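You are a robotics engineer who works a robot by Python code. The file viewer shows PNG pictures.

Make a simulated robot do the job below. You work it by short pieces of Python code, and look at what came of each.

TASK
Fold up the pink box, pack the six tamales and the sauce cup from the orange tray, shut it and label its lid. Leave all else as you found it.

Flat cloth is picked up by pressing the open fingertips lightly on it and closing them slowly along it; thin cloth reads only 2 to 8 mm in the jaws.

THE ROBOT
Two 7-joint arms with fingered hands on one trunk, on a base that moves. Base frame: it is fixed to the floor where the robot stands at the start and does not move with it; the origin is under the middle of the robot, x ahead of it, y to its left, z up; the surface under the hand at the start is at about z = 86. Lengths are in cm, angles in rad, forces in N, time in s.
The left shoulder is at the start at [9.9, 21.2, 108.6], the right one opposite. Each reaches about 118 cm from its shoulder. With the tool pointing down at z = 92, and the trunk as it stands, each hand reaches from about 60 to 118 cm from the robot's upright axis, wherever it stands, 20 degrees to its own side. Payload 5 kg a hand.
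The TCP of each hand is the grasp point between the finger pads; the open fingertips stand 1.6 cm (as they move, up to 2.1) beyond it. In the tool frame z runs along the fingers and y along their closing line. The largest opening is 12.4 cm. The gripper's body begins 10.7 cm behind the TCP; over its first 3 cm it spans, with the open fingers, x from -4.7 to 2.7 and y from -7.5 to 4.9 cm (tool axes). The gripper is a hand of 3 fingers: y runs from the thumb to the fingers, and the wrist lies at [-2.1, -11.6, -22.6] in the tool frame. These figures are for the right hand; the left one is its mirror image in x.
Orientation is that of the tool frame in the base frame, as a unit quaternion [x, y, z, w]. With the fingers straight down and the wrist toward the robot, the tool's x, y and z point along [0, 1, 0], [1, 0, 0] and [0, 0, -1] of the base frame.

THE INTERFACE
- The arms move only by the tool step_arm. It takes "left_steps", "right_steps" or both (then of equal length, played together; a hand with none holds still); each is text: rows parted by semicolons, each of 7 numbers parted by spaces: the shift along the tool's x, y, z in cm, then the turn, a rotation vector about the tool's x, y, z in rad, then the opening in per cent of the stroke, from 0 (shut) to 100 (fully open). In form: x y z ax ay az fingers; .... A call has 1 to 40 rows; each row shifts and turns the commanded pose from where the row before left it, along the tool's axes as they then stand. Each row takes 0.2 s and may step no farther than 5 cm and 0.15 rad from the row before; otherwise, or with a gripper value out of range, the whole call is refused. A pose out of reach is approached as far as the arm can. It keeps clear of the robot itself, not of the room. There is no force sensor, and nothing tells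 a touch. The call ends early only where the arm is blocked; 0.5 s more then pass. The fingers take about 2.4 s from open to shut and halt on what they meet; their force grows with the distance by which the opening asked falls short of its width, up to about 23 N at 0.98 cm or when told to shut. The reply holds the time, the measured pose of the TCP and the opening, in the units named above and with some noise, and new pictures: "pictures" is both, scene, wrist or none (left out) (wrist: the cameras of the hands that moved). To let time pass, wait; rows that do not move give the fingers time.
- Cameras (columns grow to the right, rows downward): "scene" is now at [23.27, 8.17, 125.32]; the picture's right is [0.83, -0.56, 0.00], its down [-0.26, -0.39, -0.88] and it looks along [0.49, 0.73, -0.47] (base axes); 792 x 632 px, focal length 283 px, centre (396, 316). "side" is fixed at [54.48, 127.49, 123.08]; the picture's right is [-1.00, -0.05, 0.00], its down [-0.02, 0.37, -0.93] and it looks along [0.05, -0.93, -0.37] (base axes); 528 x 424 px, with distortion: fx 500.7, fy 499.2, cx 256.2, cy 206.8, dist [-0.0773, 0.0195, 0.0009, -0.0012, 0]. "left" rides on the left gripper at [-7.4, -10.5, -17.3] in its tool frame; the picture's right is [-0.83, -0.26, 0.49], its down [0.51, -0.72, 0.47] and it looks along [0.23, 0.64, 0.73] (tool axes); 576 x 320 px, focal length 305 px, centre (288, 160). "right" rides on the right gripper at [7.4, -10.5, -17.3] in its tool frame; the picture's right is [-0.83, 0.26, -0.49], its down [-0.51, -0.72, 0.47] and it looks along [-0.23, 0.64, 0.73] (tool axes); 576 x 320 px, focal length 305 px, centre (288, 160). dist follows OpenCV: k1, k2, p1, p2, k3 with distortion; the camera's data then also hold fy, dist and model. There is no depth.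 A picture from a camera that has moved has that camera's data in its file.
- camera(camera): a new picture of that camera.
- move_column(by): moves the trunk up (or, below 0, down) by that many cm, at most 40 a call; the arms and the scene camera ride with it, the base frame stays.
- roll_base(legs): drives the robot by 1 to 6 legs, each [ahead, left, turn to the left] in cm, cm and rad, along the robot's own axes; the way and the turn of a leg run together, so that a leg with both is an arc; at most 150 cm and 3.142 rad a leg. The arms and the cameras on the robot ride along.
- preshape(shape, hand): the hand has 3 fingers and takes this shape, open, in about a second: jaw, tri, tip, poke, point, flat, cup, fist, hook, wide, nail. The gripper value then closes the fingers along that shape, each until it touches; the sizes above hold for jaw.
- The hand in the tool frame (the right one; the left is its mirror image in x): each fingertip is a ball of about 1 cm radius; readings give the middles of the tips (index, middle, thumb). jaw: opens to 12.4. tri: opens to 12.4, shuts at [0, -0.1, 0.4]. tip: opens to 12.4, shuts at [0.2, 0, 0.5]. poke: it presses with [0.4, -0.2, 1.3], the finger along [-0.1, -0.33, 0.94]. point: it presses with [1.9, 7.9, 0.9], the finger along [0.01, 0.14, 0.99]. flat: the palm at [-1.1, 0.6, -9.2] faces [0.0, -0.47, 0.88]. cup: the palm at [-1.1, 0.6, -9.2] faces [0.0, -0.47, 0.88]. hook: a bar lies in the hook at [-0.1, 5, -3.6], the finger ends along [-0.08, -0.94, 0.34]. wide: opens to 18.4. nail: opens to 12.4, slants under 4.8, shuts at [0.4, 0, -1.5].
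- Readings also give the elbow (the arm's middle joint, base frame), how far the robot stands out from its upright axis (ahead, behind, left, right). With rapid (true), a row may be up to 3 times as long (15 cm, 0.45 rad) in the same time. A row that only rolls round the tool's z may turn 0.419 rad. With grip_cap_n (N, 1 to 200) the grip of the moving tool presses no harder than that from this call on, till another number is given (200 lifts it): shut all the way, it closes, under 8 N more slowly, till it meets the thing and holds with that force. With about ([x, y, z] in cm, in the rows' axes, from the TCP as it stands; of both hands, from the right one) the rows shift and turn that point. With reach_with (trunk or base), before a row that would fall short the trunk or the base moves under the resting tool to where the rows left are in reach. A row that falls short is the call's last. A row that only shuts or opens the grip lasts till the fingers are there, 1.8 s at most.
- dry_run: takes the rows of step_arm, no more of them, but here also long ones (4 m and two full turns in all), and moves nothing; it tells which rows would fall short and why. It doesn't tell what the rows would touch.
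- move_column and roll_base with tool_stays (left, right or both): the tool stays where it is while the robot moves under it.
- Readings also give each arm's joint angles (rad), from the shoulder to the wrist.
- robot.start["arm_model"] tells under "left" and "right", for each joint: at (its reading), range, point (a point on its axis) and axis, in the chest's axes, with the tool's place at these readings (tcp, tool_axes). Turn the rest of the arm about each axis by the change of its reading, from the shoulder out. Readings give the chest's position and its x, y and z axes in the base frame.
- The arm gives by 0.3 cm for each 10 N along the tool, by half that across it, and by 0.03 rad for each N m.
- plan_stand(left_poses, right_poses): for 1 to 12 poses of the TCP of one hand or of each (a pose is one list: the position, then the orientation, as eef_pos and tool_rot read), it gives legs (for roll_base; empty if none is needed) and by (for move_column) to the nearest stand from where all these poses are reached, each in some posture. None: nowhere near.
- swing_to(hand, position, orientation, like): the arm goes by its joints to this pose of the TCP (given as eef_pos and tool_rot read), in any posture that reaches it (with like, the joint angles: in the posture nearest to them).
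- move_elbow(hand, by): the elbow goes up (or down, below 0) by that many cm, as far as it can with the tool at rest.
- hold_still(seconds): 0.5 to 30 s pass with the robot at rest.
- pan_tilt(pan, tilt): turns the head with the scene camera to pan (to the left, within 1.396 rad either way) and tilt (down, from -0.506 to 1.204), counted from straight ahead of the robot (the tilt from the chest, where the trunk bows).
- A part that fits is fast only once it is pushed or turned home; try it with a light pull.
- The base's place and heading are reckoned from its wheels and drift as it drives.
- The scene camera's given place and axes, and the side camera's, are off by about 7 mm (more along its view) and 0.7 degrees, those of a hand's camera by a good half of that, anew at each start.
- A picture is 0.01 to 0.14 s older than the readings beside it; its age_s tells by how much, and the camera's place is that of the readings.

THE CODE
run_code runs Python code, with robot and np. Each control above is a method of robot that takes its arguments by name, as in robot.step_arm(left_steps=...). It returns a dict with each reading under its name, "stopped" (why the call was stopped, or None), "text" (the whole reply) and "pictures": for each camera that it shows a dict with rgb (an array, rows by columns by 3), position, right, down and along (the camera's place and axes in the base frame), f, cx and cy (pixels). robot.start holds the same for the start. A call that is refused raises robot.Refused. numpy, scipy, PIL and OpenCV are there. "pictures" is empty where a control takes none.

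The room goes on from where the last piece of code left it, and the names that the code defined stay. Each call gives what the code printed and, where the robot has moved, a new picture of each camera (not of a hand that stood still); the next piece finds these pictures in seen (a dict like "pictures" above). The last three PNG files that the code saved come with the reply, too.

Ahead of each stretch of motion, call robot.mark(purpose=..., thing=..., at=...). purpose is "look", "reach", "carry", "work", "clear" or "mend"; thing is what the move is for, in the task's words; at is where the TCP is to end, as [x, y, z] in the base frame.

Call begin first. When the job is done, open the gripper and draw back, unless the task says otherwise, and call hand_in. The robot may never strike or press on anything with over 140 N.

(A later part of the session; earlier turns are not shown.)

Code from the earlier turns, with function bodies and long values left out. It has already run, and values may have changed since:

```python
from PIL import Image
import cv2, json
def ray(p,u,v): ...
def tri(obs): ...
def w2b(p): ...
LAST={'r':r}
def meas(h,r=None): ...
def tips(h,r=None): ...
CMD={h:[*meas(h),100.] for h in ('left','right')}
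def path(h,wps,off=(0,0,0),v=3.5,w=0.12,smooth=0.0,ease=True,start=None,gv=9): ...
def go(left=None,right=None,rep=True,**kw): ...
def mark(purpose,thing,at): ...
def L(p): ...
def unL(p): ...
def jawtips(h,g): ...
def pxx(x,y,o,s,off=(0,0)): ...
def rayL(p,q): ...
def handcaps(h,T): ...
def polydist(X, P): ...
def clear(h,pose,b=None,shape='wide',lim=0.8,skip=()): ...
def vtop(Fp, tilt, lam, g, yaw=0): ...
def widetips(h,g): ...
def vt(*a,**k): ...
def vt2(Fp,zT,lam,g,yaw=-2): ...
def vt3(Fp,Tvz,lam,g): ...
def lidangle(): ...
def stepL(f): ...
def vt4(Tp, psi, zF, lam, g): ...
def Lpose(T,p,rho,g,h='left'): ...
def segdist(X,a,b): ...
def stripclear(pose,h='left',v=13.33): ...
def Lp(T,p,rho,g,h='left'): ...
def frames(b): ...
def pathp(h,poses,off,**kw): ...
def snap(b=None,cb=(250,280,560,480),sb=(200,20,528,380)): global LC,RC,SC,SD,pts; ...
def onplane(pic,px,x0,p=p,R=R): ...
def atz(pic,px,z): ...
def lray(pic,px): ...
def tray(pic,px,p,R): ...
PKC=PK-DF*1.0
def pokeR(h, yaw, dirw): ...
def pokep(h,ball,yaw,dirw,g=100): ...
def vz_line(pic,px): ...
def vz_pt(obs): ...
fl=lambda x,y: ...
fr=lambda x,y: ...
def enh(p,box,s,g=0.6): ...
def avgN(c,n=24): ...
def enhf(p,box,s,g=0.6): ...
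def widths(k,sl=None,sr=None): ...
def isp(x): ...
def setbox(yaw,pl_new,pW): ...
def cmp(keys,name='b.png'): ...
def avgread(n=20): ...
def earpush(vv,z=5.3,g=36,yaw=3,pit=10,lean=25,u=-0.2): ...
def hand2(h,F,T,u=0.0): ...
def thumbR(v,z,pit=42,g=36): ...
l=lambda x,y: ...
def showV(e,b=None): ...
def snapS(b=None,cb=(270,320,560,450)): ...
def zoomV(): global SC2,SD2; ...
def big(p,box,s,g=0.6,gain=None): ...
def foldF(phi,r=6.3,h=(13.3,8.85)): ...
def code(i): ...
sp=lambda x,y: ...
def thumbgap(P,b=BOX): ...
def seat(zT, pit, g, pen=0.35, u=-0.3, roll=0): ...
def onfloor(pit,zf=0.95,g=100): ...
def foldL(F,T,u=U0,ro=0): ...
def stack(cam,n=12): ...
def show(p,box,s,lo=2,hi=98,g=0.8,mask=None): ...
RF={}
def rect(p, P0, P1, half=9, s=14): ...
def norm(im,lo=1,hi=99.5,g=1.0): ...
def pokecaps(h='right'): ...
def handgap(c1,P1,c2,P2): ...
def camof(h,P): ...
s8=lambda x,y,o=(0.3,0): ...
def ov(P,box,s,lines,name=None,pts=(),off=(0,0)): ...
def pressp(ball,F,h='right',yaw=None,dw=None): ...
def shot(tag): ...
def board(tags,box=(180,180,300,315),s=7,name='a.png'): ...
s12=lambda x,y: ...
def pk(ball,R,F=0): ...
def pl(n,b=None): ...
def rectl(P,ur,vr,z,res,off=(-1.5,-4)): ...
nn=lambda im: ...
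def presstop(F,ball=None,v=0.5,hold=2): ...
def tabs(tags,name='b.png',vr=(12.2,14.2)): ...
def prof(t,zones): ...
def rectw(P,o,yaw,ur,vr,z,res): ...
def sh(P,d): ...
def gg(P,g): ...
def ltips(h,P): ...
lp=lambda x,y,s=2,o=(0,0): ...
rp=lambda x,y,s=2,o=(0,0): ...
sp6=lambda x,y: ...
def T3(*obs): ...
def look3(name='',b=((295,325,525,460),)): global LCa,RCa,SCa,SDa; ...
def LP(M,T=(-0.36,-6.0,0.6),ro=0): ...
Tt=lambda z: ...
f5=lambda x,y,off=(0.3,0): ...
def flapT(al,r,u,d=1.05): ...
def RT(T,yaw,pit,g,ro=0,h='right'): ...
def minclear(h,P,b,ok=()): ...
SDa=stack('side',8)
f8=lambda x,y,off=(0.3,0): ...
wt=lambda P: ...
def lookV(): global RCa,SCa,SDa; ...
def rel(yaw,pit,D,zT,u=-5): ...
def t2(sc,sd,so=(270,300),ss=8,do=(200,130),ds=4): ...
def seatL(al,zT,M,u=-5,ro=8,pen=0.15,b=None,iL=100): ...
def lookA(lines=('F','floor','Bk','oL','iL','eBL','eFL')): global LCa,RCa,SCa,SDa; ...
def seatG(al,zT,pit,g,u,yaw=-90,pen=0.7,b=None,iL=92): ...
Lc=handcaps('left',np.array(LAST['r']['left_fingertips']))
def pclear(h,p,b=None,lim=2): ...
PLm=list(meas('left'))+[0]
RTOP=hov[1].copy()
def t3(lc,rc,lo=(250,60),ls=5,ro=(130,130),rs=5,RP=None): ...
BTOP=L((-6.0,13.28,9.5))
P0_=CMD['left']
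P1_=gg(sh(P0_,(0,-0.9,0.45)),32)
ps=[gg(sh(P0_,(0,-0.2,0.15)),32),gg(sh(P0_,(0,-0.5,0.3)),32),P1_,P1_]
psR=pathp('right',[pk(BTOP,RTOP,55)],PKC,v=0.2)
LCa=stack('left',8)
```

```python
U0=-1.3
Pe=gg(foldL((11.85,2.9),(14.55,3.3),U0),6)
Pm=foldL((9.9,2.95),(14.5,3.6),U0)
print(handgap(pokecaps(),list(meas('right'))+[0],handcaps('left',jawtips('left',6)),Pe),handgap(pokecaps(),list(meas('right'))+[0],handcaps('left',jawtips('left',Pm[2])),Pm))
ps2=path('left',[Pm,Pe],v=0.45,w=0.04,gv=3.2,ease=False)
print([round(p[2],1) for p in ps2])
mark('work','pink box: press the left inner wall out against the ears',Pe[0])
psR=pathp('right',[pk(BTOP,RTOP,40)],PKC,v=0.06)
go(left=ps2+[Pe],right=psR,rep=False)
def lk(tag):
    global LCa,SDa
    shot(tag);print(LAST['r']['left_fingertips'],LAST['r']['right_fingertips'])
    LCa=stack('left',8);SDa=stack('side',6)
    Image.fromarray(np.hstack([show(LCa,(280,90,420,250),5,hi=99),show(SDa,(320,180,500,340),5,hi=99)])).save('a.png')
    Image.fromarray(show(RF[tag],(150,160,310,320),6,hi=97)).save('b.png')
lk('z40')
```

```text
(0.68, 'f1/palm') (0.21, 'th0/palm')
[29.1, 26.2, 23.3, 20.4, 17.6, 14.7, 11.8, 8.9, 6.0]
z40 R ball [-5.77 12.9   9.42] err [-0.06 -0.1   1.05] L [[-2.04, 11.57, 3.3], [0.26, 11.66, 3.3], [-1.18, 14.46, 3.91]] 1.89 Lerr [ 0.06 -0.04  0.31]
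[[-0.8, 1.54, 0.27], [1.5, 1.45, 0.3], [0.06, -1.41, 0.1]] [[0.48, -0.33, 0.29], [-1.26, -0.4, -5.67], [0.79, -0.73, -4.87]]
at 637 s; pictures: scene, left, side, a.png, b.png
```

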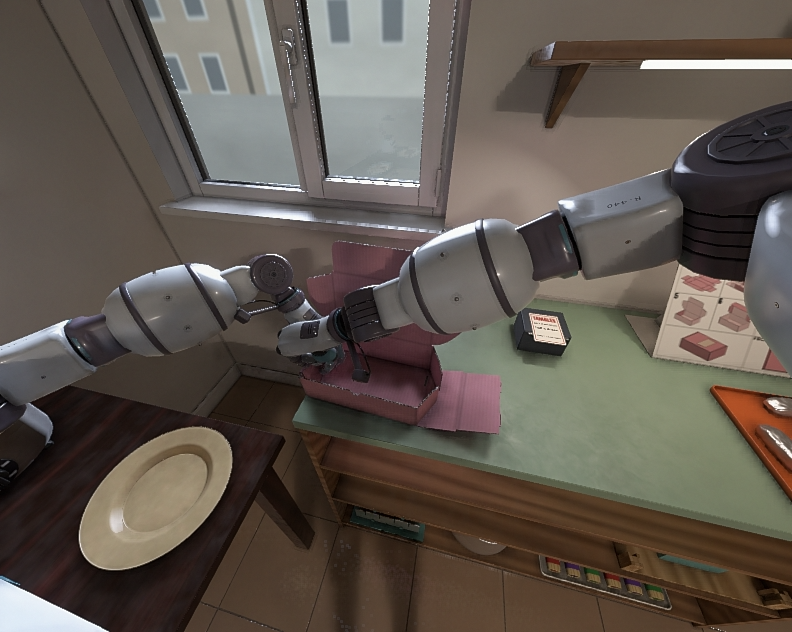

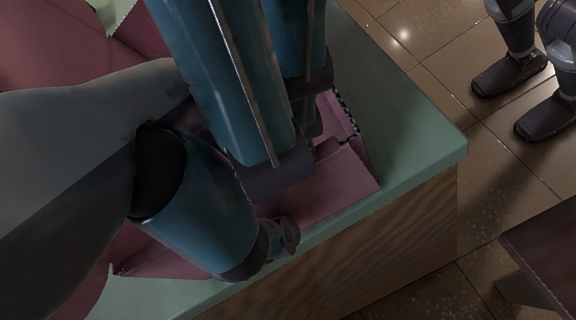

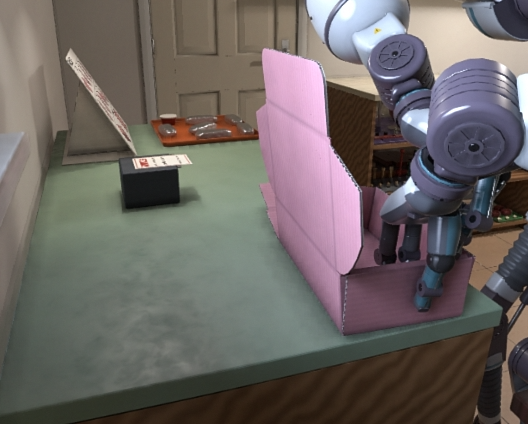

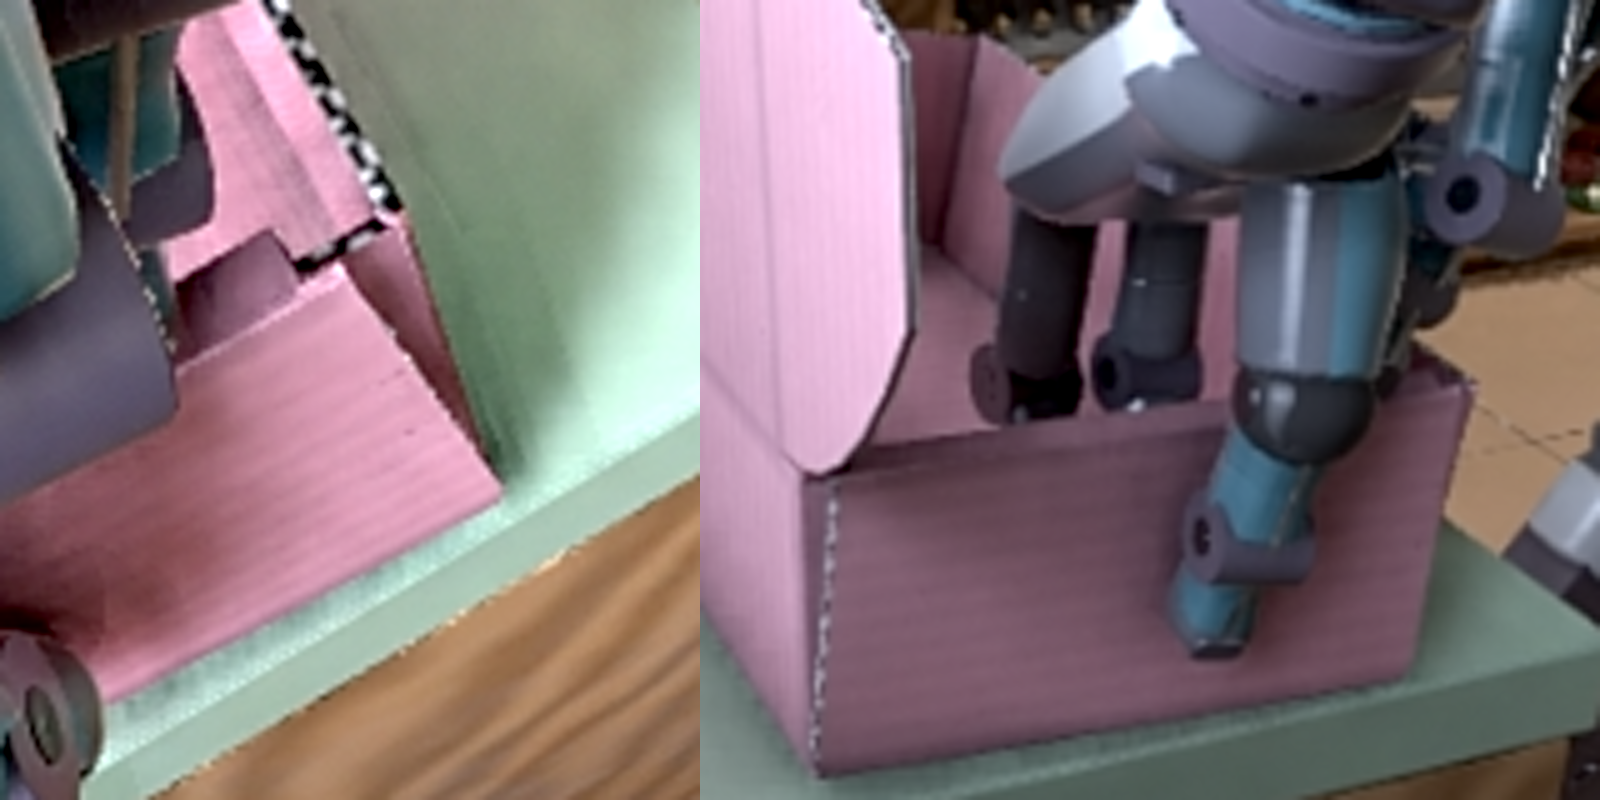

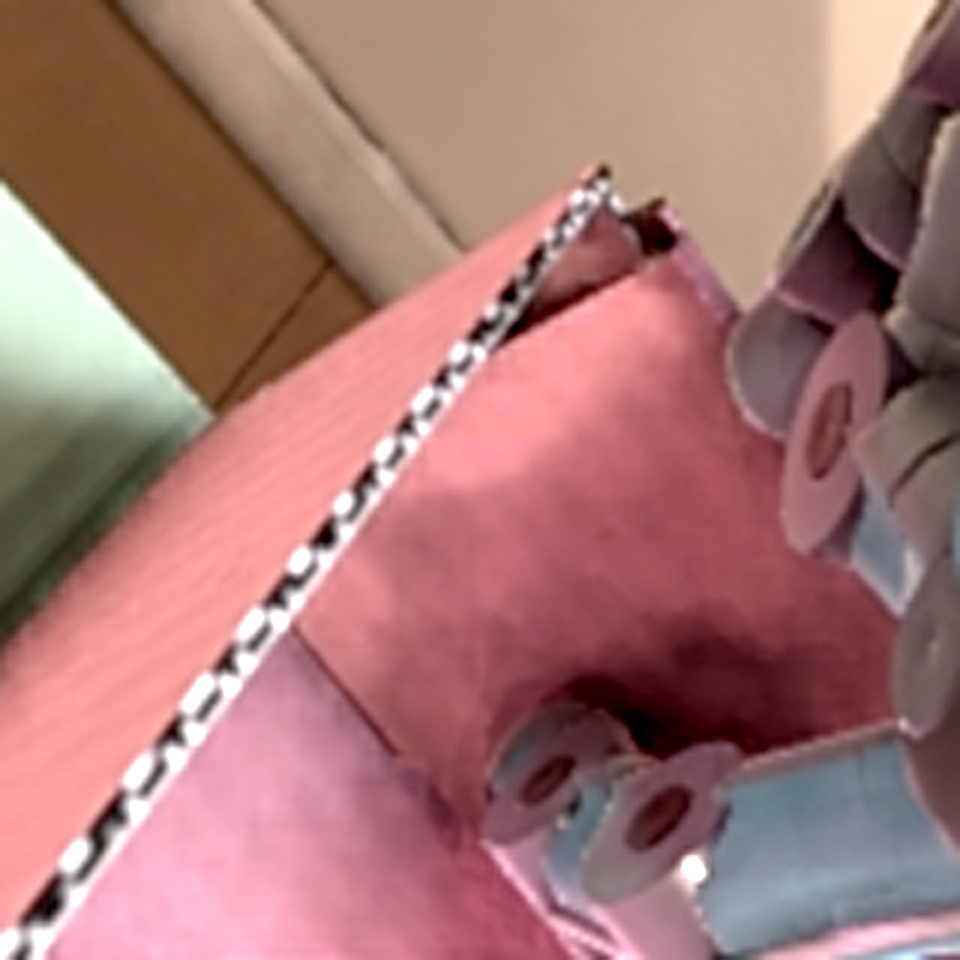

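```python
ims=[]
for t,bx in (('v80',(180,230,260,320)),('w45',(180,230,260,320)),('z40',(180,230,260,320))):
    im=show(RF[t],bx,7,hi=90).copy();cv2.putText(im,t,(5,25),0,0.9,(255,255,255),2);ims.append(im)
Image.fromarray(np.hstack(ims)).save('a.png')
im,_,_=rectl(RF['z40'],(-8,0),(10.5,14.2),0.3,0.008);Image.fromarray(nn(im)).save('b.png')
```

```text
at 637 s; pictures: a.png, b.png
```

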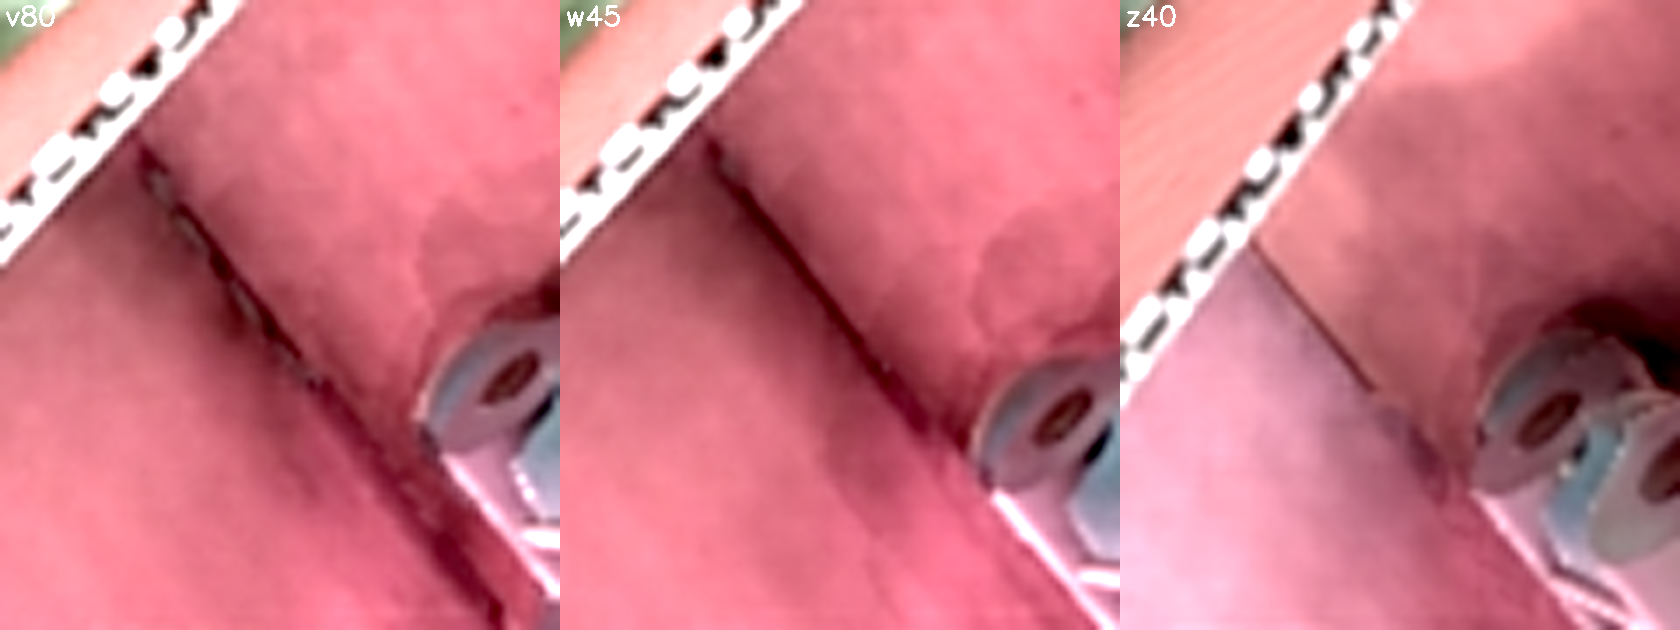

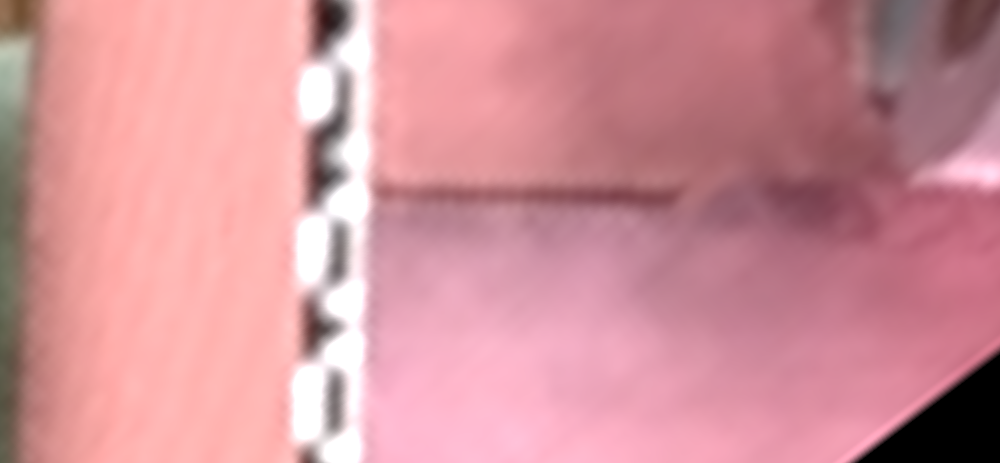

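```python
psR=pathp('right',[pk(BTOP+[0,0,-0.05],RTOP,22)],PKC,v=0.15)
go(right=psR+[psR[-1]]*2,rep=False)
lk('z22')
ims=[]
for t in ('z40','z22'):
    im,_,_=rectl(RF[t],(-6,0),(11.5,14.0),0.3,0.006);ims.append(nn(im))
Image.fromarray(np.vstack(ims)).save('c.png')
```

```text
z22 R ball [-5.68 13.05  9.41] err [ 0.16 -0.21  0.7 ] L [[-2.05, 11.63, 3.25], [0.36, 11.66, 3.34], [-1.28, 14.35, 3.84]] 1.52 Lerr [ 0.05 -0.09  0.32]
[[-0.81, 1.44, 0.35], [1.6, 1.4, 0.27], [-0.04, -1.34, 0.17]] [[0.51, -0.03, 0.47], [-1.26, -0.4, -5.67], [0.78, -0.5, -4.9]]
at 639 s; pictures: scene, left, side, a.png, b.png, c.png
```

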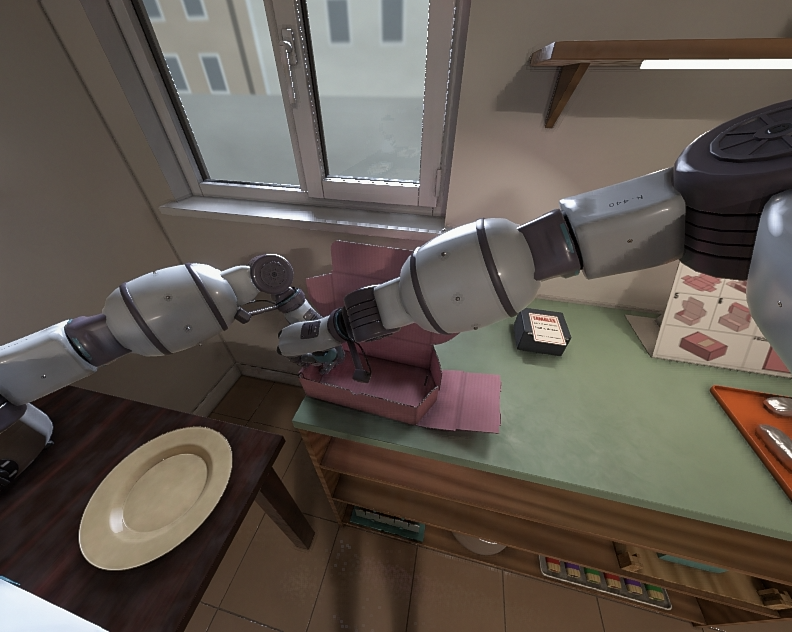

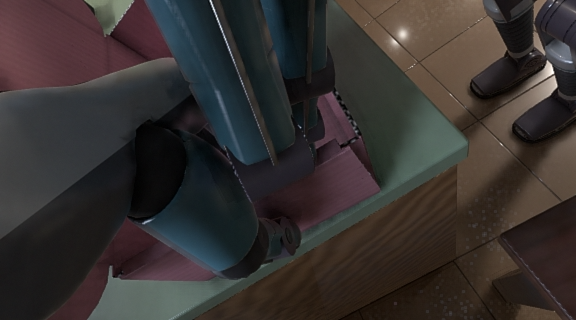

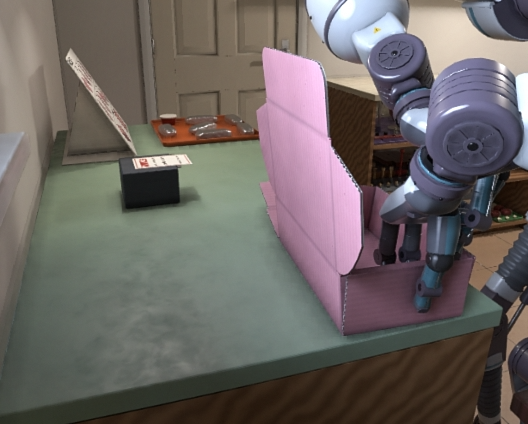

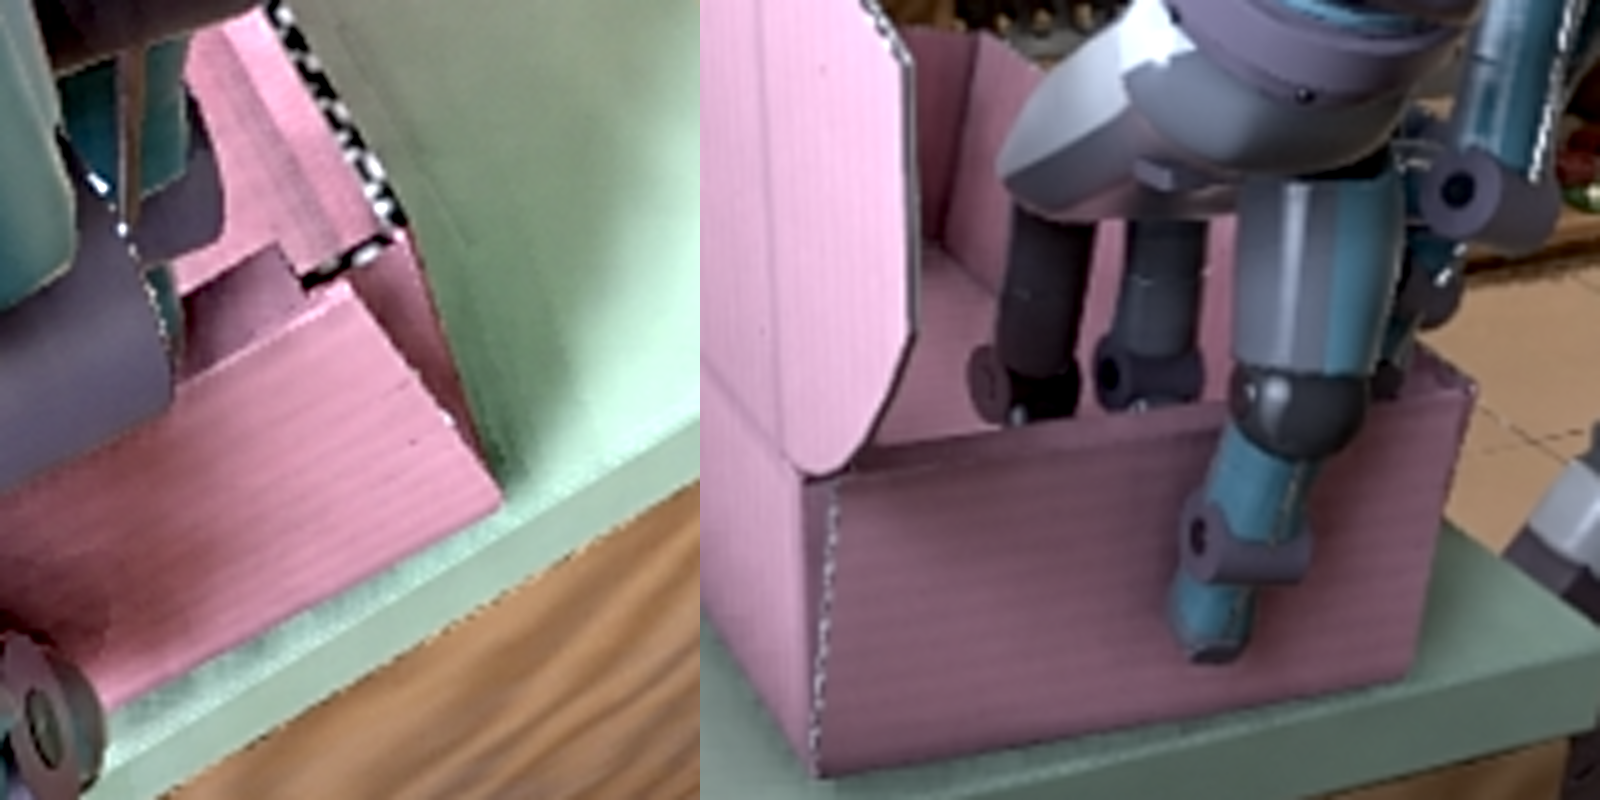

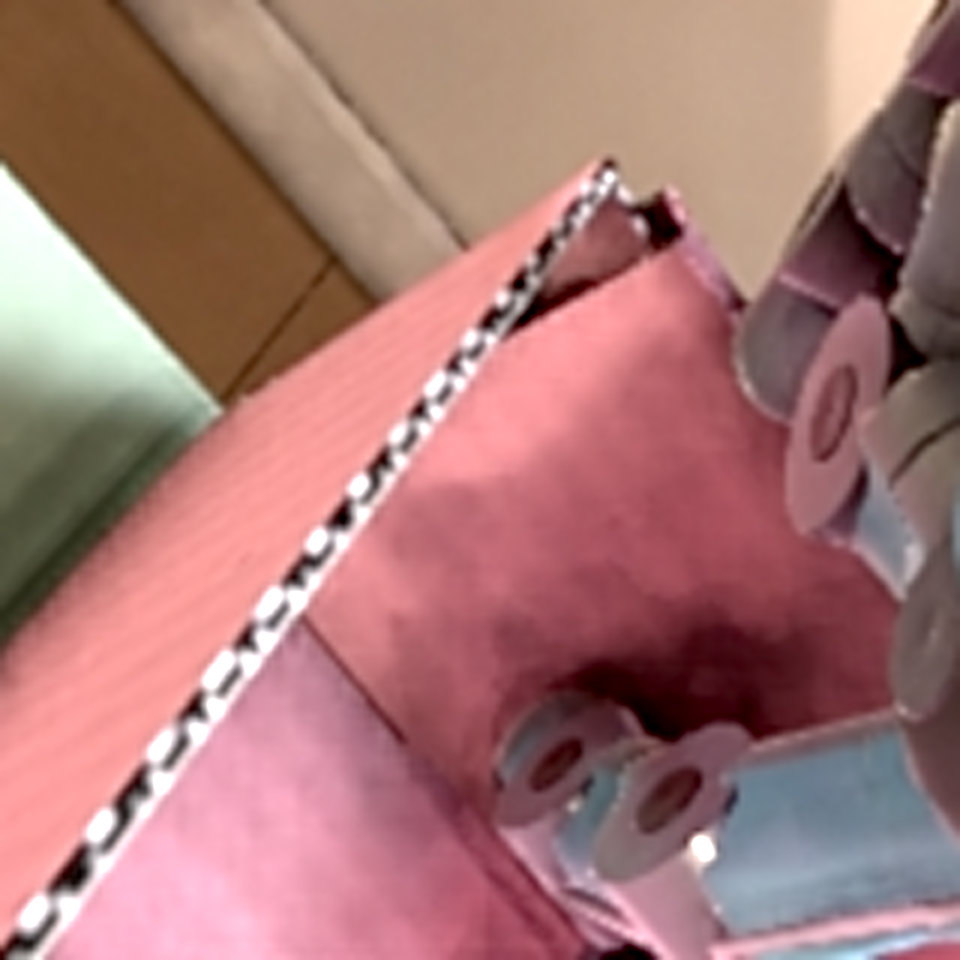

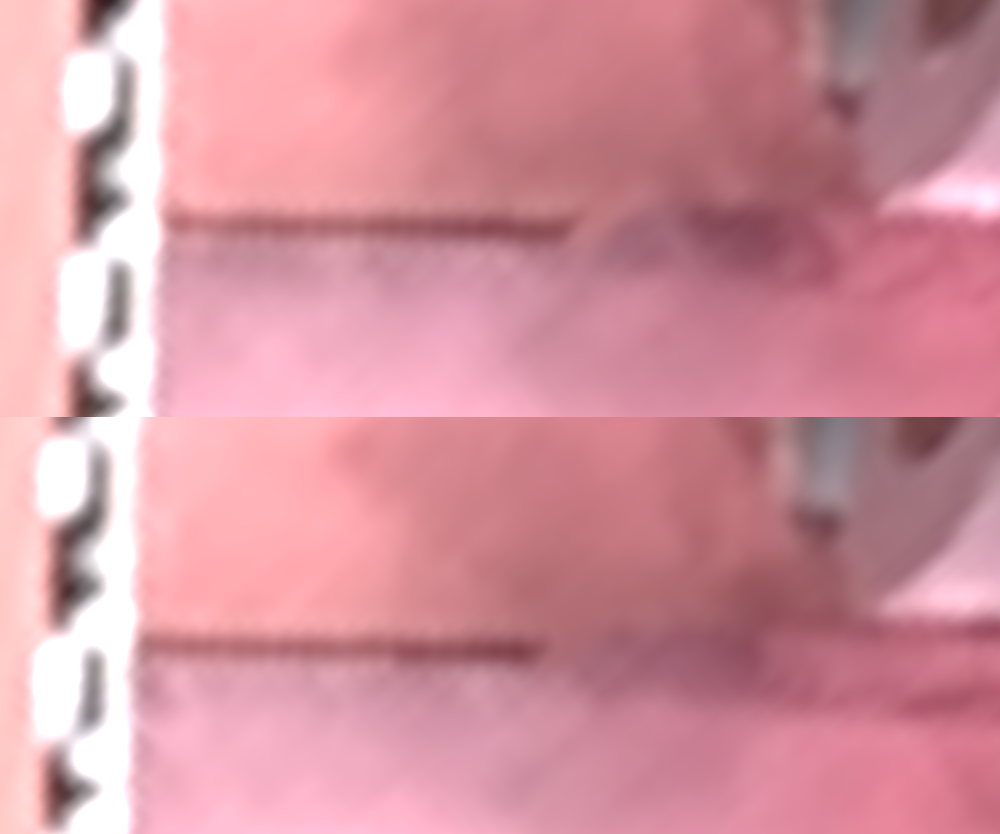

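```python
p,R,g=CMD['left']
go(left=[[p,R,0]]*3,rep=False)
lk('z22b')
ims=[]
for t in ('z40','z22','z22b'):
    im,_,_=rectl(RF[t],(-6,0),(11.8,13.8),0.3,0.006);ims.append(nn(im))
Image.fromarray(np.vstack(ims)).save('c.png')
```

```text
z22b R ball [-5.64 13.17  9.62] err [ 0.16 -0.21  0.72] L [[-2.15, 11.78, 3.22], [0.3, 11.61, 3.21], [-1.25, 14.37, 3.84]] 1.51 Lerr [ 0.09 -0.07  0.32]
[[-0.95, 1.31, 0.4], [1.5, 1.49, 0.39], [-0.04, -1.34, 0.17]] [[0.38, 0.11, 0.34], [-1.26, -0.4, -5.67], [0.83, -0.36, -5.02]]
at 640 s; pictures: scene, side, a.png, b.png, c.png
```

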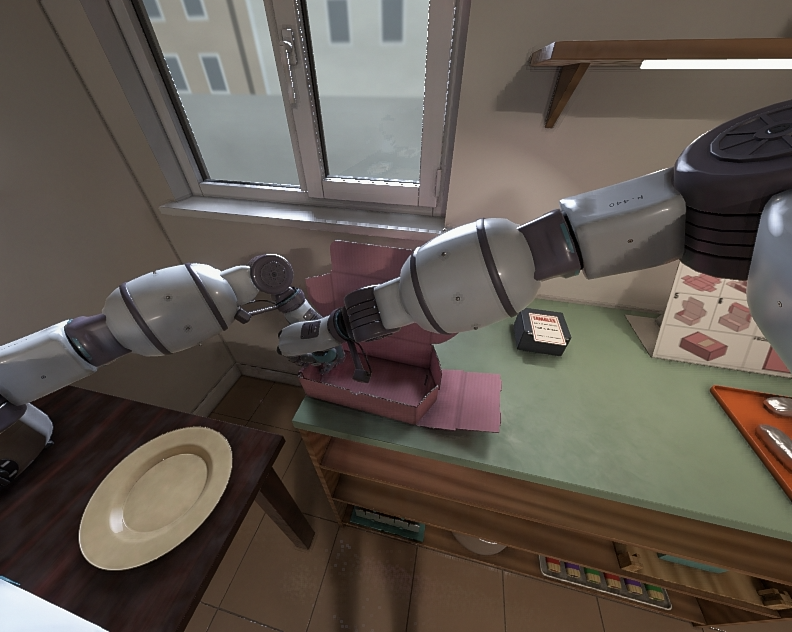

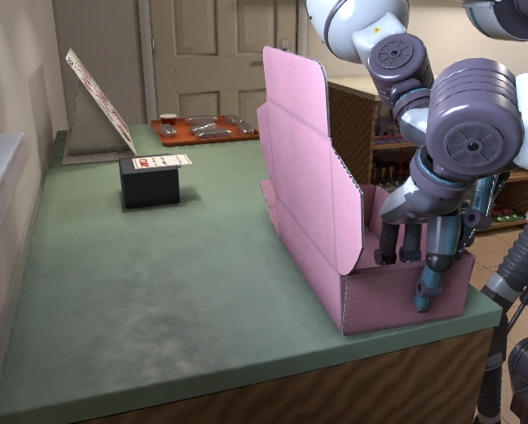

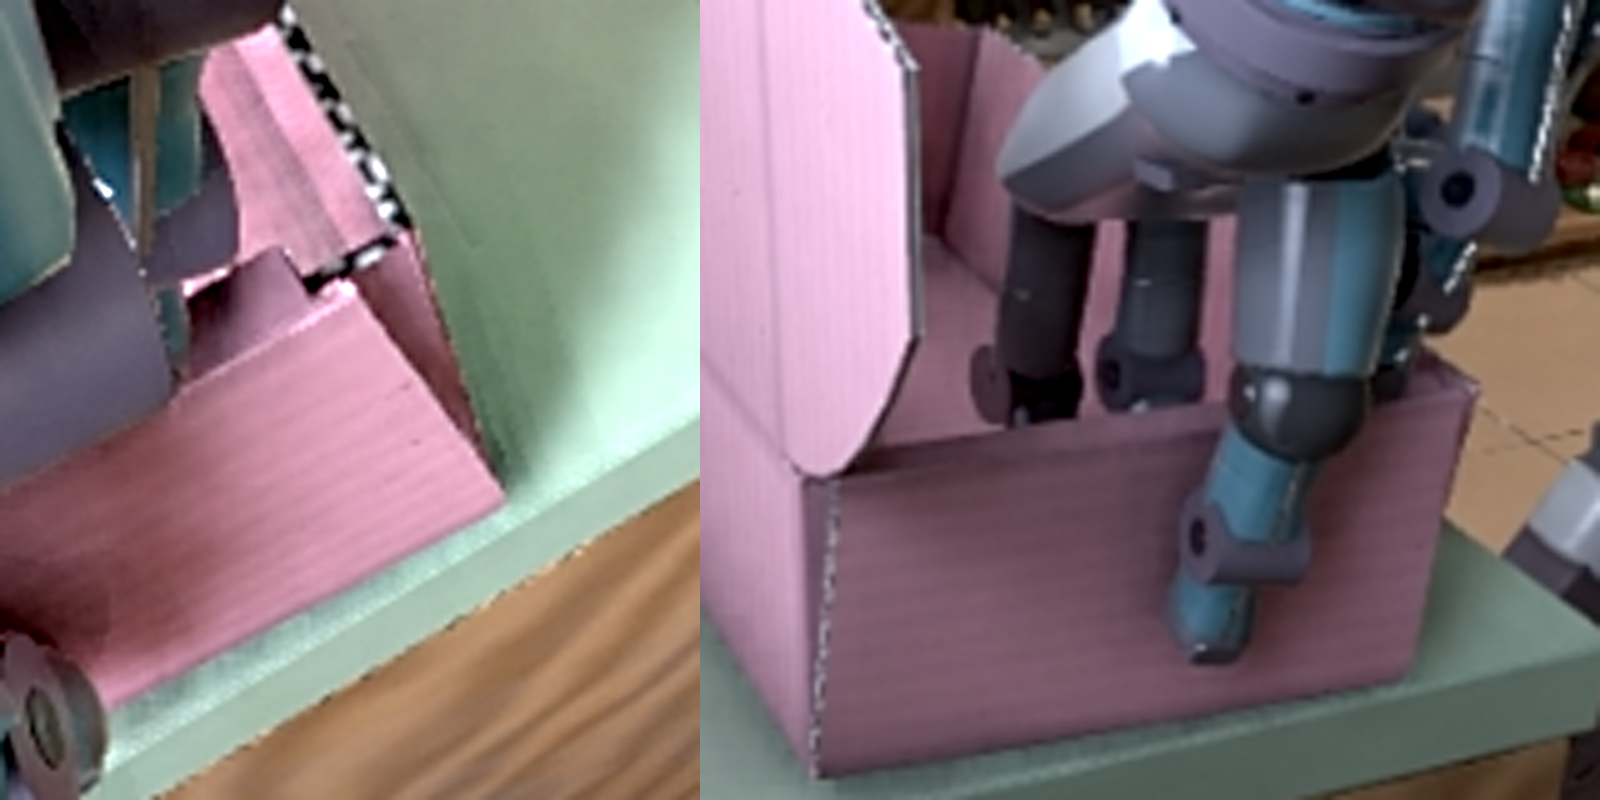

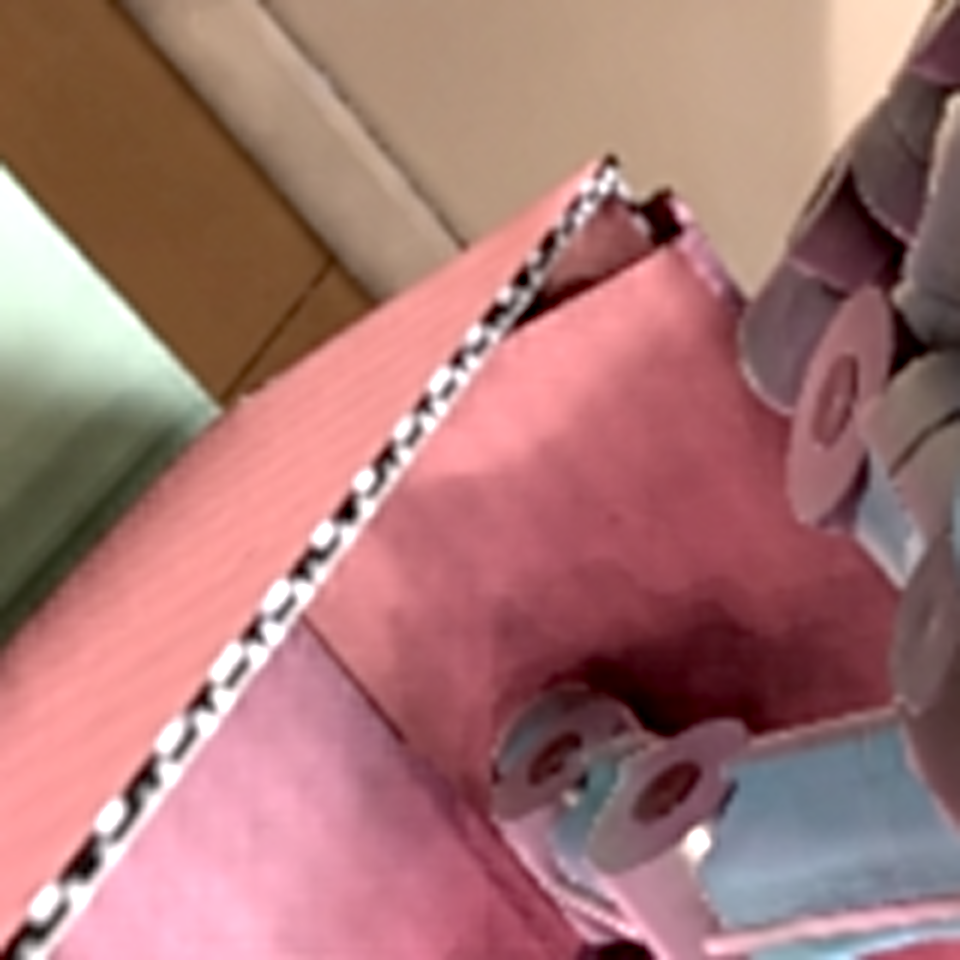

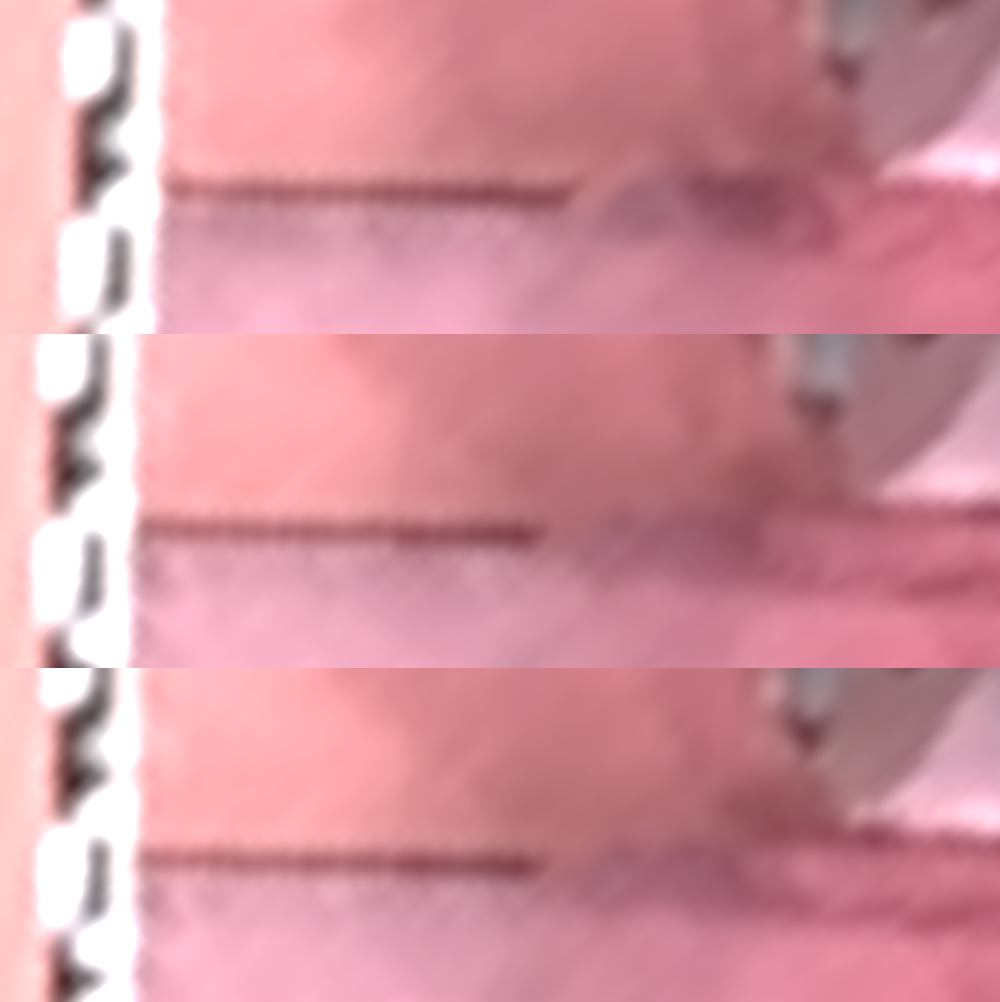

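```python
Image.fromarray(np.hstack([show(RF[t],(180,165,290,310),7,hi=97) for t in ('w45','z22b')])).save('a.png')
Image.fromarray(np.hstack([show(RF[t],(180,165,290,310),7,hi=97) for t in ('v80','x0')])).save('b.png')
```

```text
at 640 s; pictures: a.png, b.png
```

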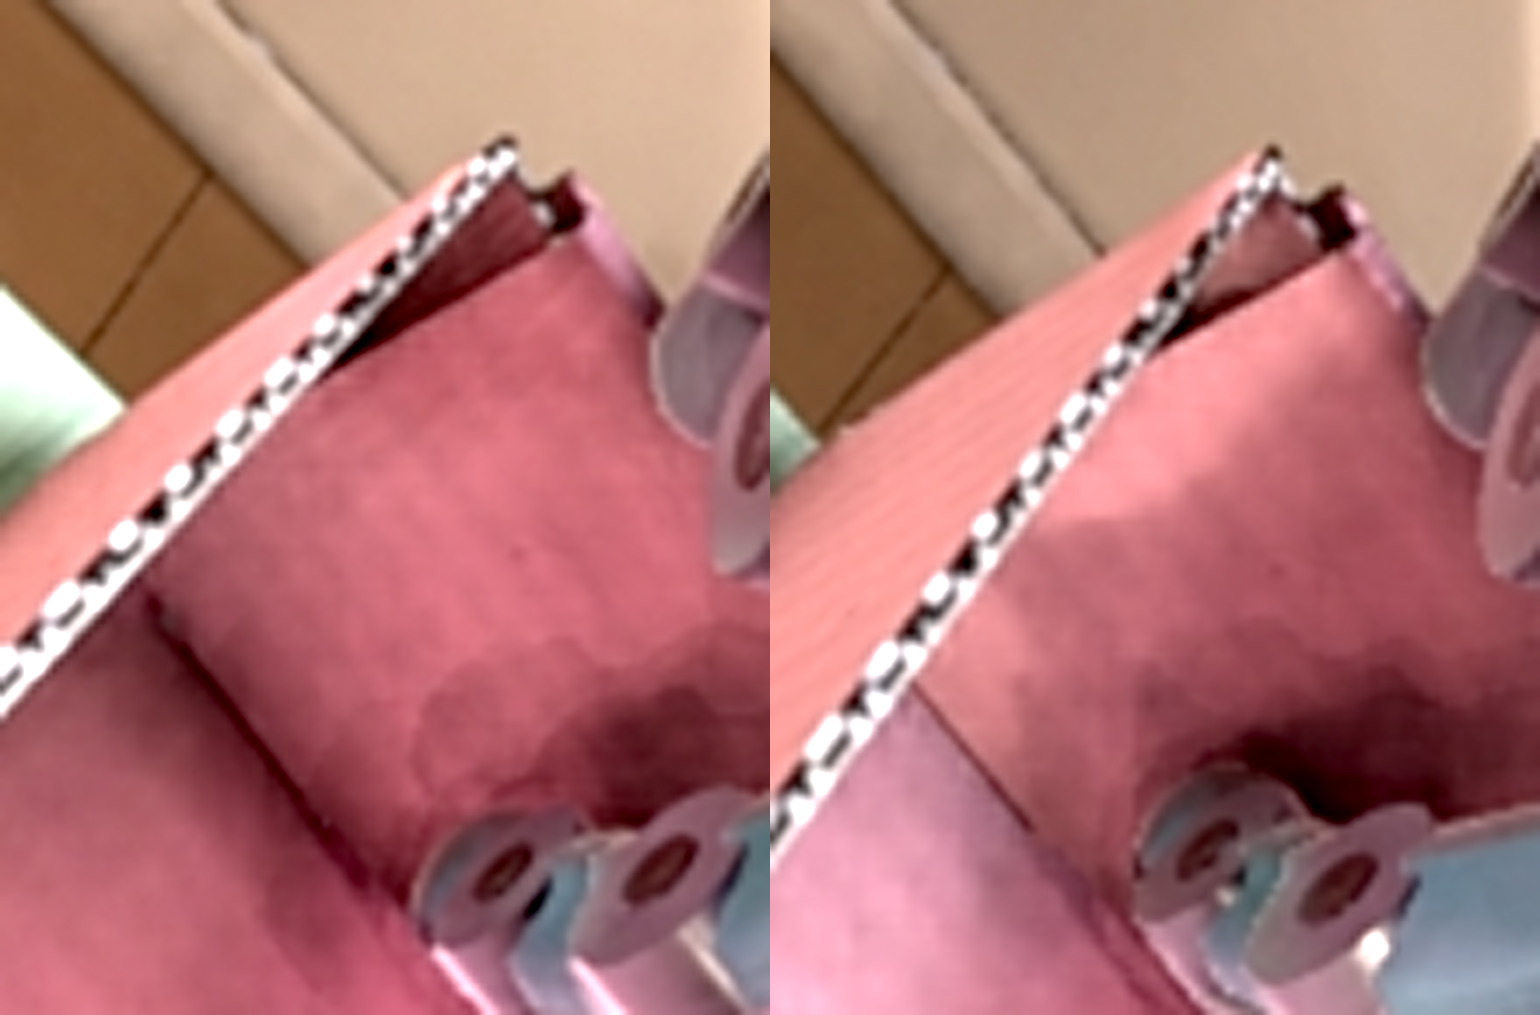

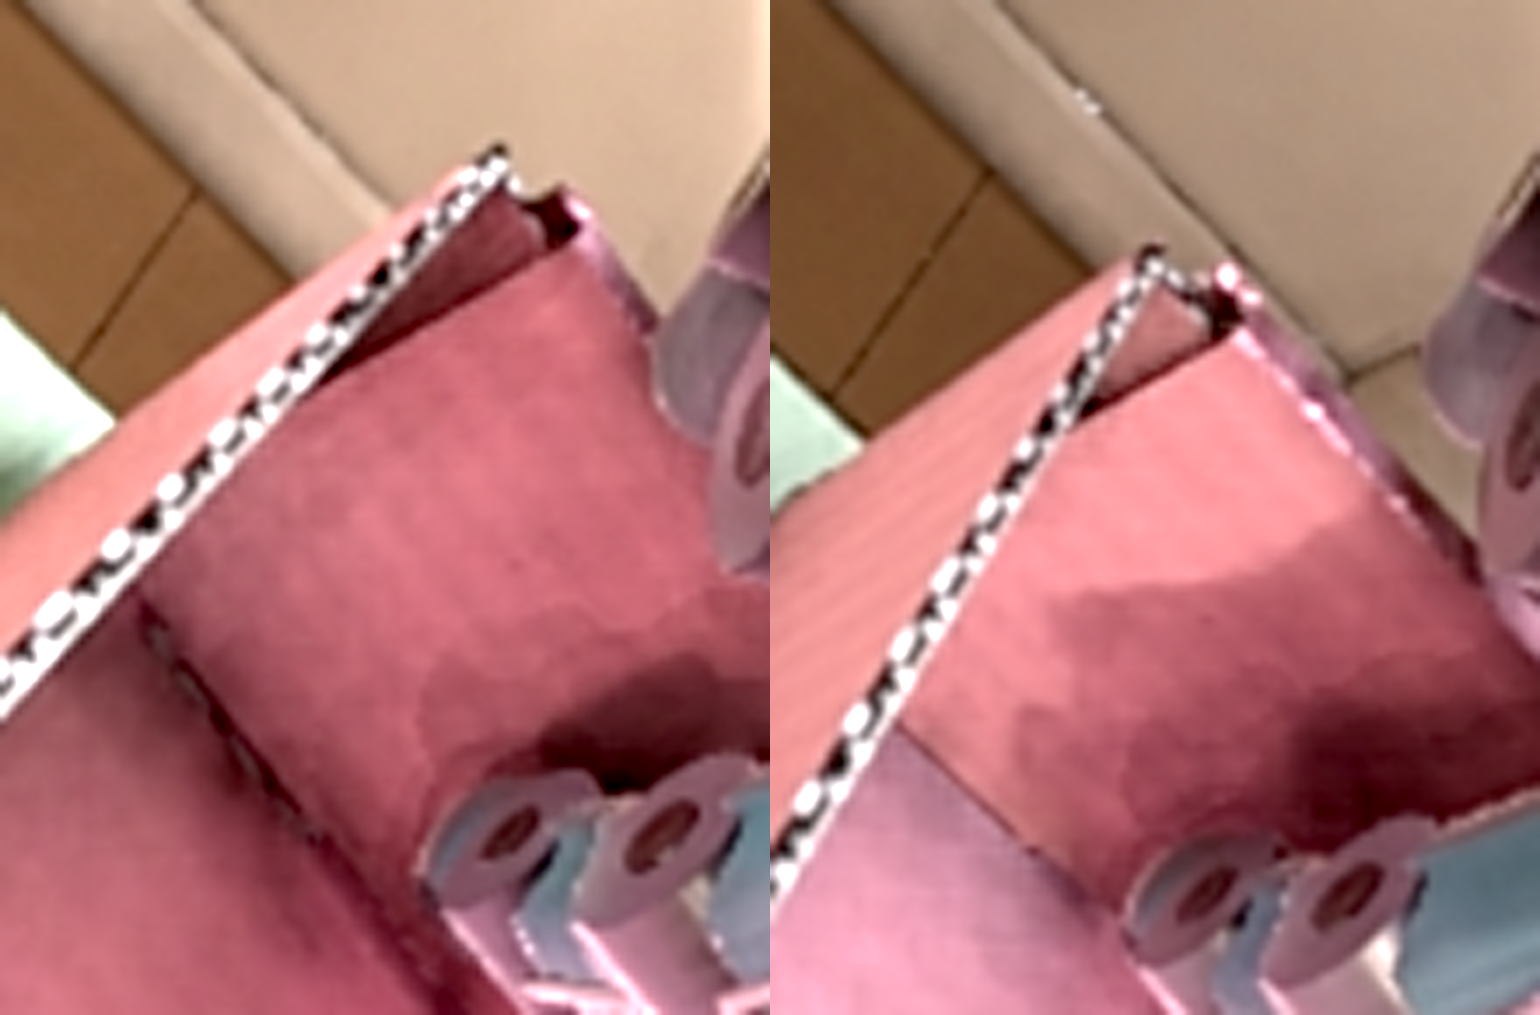

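```python
def atzW(P,px,z):
    d=ray(P,*px);X=P['position']+d*(86+z-P['position'][2])/d[2];return w2b(X)
def meas_tab(t,corner,far,l0,l1,xo=0):
    P=RF[t];f=lambda q:pxx(q[0]-xo,q[1],(180,165),7,(-1.5,-4))
    C=atzW(P,f(corner),8.43);Fa=atzW(P,f(far),8.43);A=atzW(P,f(l0),0.3);B=atzW(P,f(l1),0.3)
    ev=(C-Fa)[:2];ev/=np.linalg.norm(ev);eu=np.array([ev[1],-ev[0]])
    print(t,'yaw',np.degrees(np.arctan2(eu[1],eu[0])).round(1),'line (u,v) rel corner',[(((X-C)[:2]@eu).round(2),((X-C)[:2]@ev).round(2)) for X in (A,B)])
meas_tab('w45',(510,147),(0,700),(165,632),(325,832))
meas_tab('z22b',(1275,155),(775,828),(918,693),(1032,830),770)
meas_tab('v80',(502,155),(0,698),(155,635),(315,838))
meas_tab('x0',(1155,255),(775,870),(905,730),(1035,852),770)
```

```text
w45 yaw -9.8 line (u,v) rel corner [(np.float64(3.12), np.float64(-0.32)), (np.float64(6.35), np.float64(-0.25))]
z22b yaw -2.6 line (u,v) rel corner [(np.float64(3.75), np.float64(-0.73)), (np.float64(6.0), np.float64(-0.71))]
v80 yaw -9.8 line (u,v) rel corner [(np.float64(3.03), np.float64(-0.27)), (np.float64(6.28), np.float64(-0.23))]
x0 yaw -0.8 line (u,v) rel corner [(np.float64(3.89), np.float64(-0.21)), (np.float64(6.28), np.float64(-0.19))]
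at 640 s; pictures: none, as the robot has not moved
```

```python
psR=pathp('right',[pk(BTOP+[0,0,0.25],RTOP,0)],PKC,v=0.3)
P=sh(CMD['left'],(0,0,0.25));psL=path('left',[P],v=0.1)
go(left=psL,right=psR+[psR[-1]]*2,rep=False)
lk('z0')
Image.fromarray(np.hstack([show(RF[t],(180,165,290,310),7,hi=97) for t in ('z22b','z0')])).save('b.png')
```

```text
z0 R ball [-5.75 12.95  9.72] err [ 0.13 -0.33 -0.08] L [[-2.08, 11.89, 3.27], [0.42, 11.78, 3.47], [-1.17, 14.48, 3.89]] 1.51 Lerr [0.17 0.03 0.12]
[[-0.95, 1.31, 0.4], [1.55, 1.38, 0.19], [-0.04, -1.34, 0.17]] [[0.38, 0.11, 0.34], [-1.26, -0.4, -5.67], [0.83, -0.36, -5.02]]
at 642 s; pictures: scene, side, a.png, b.png
```

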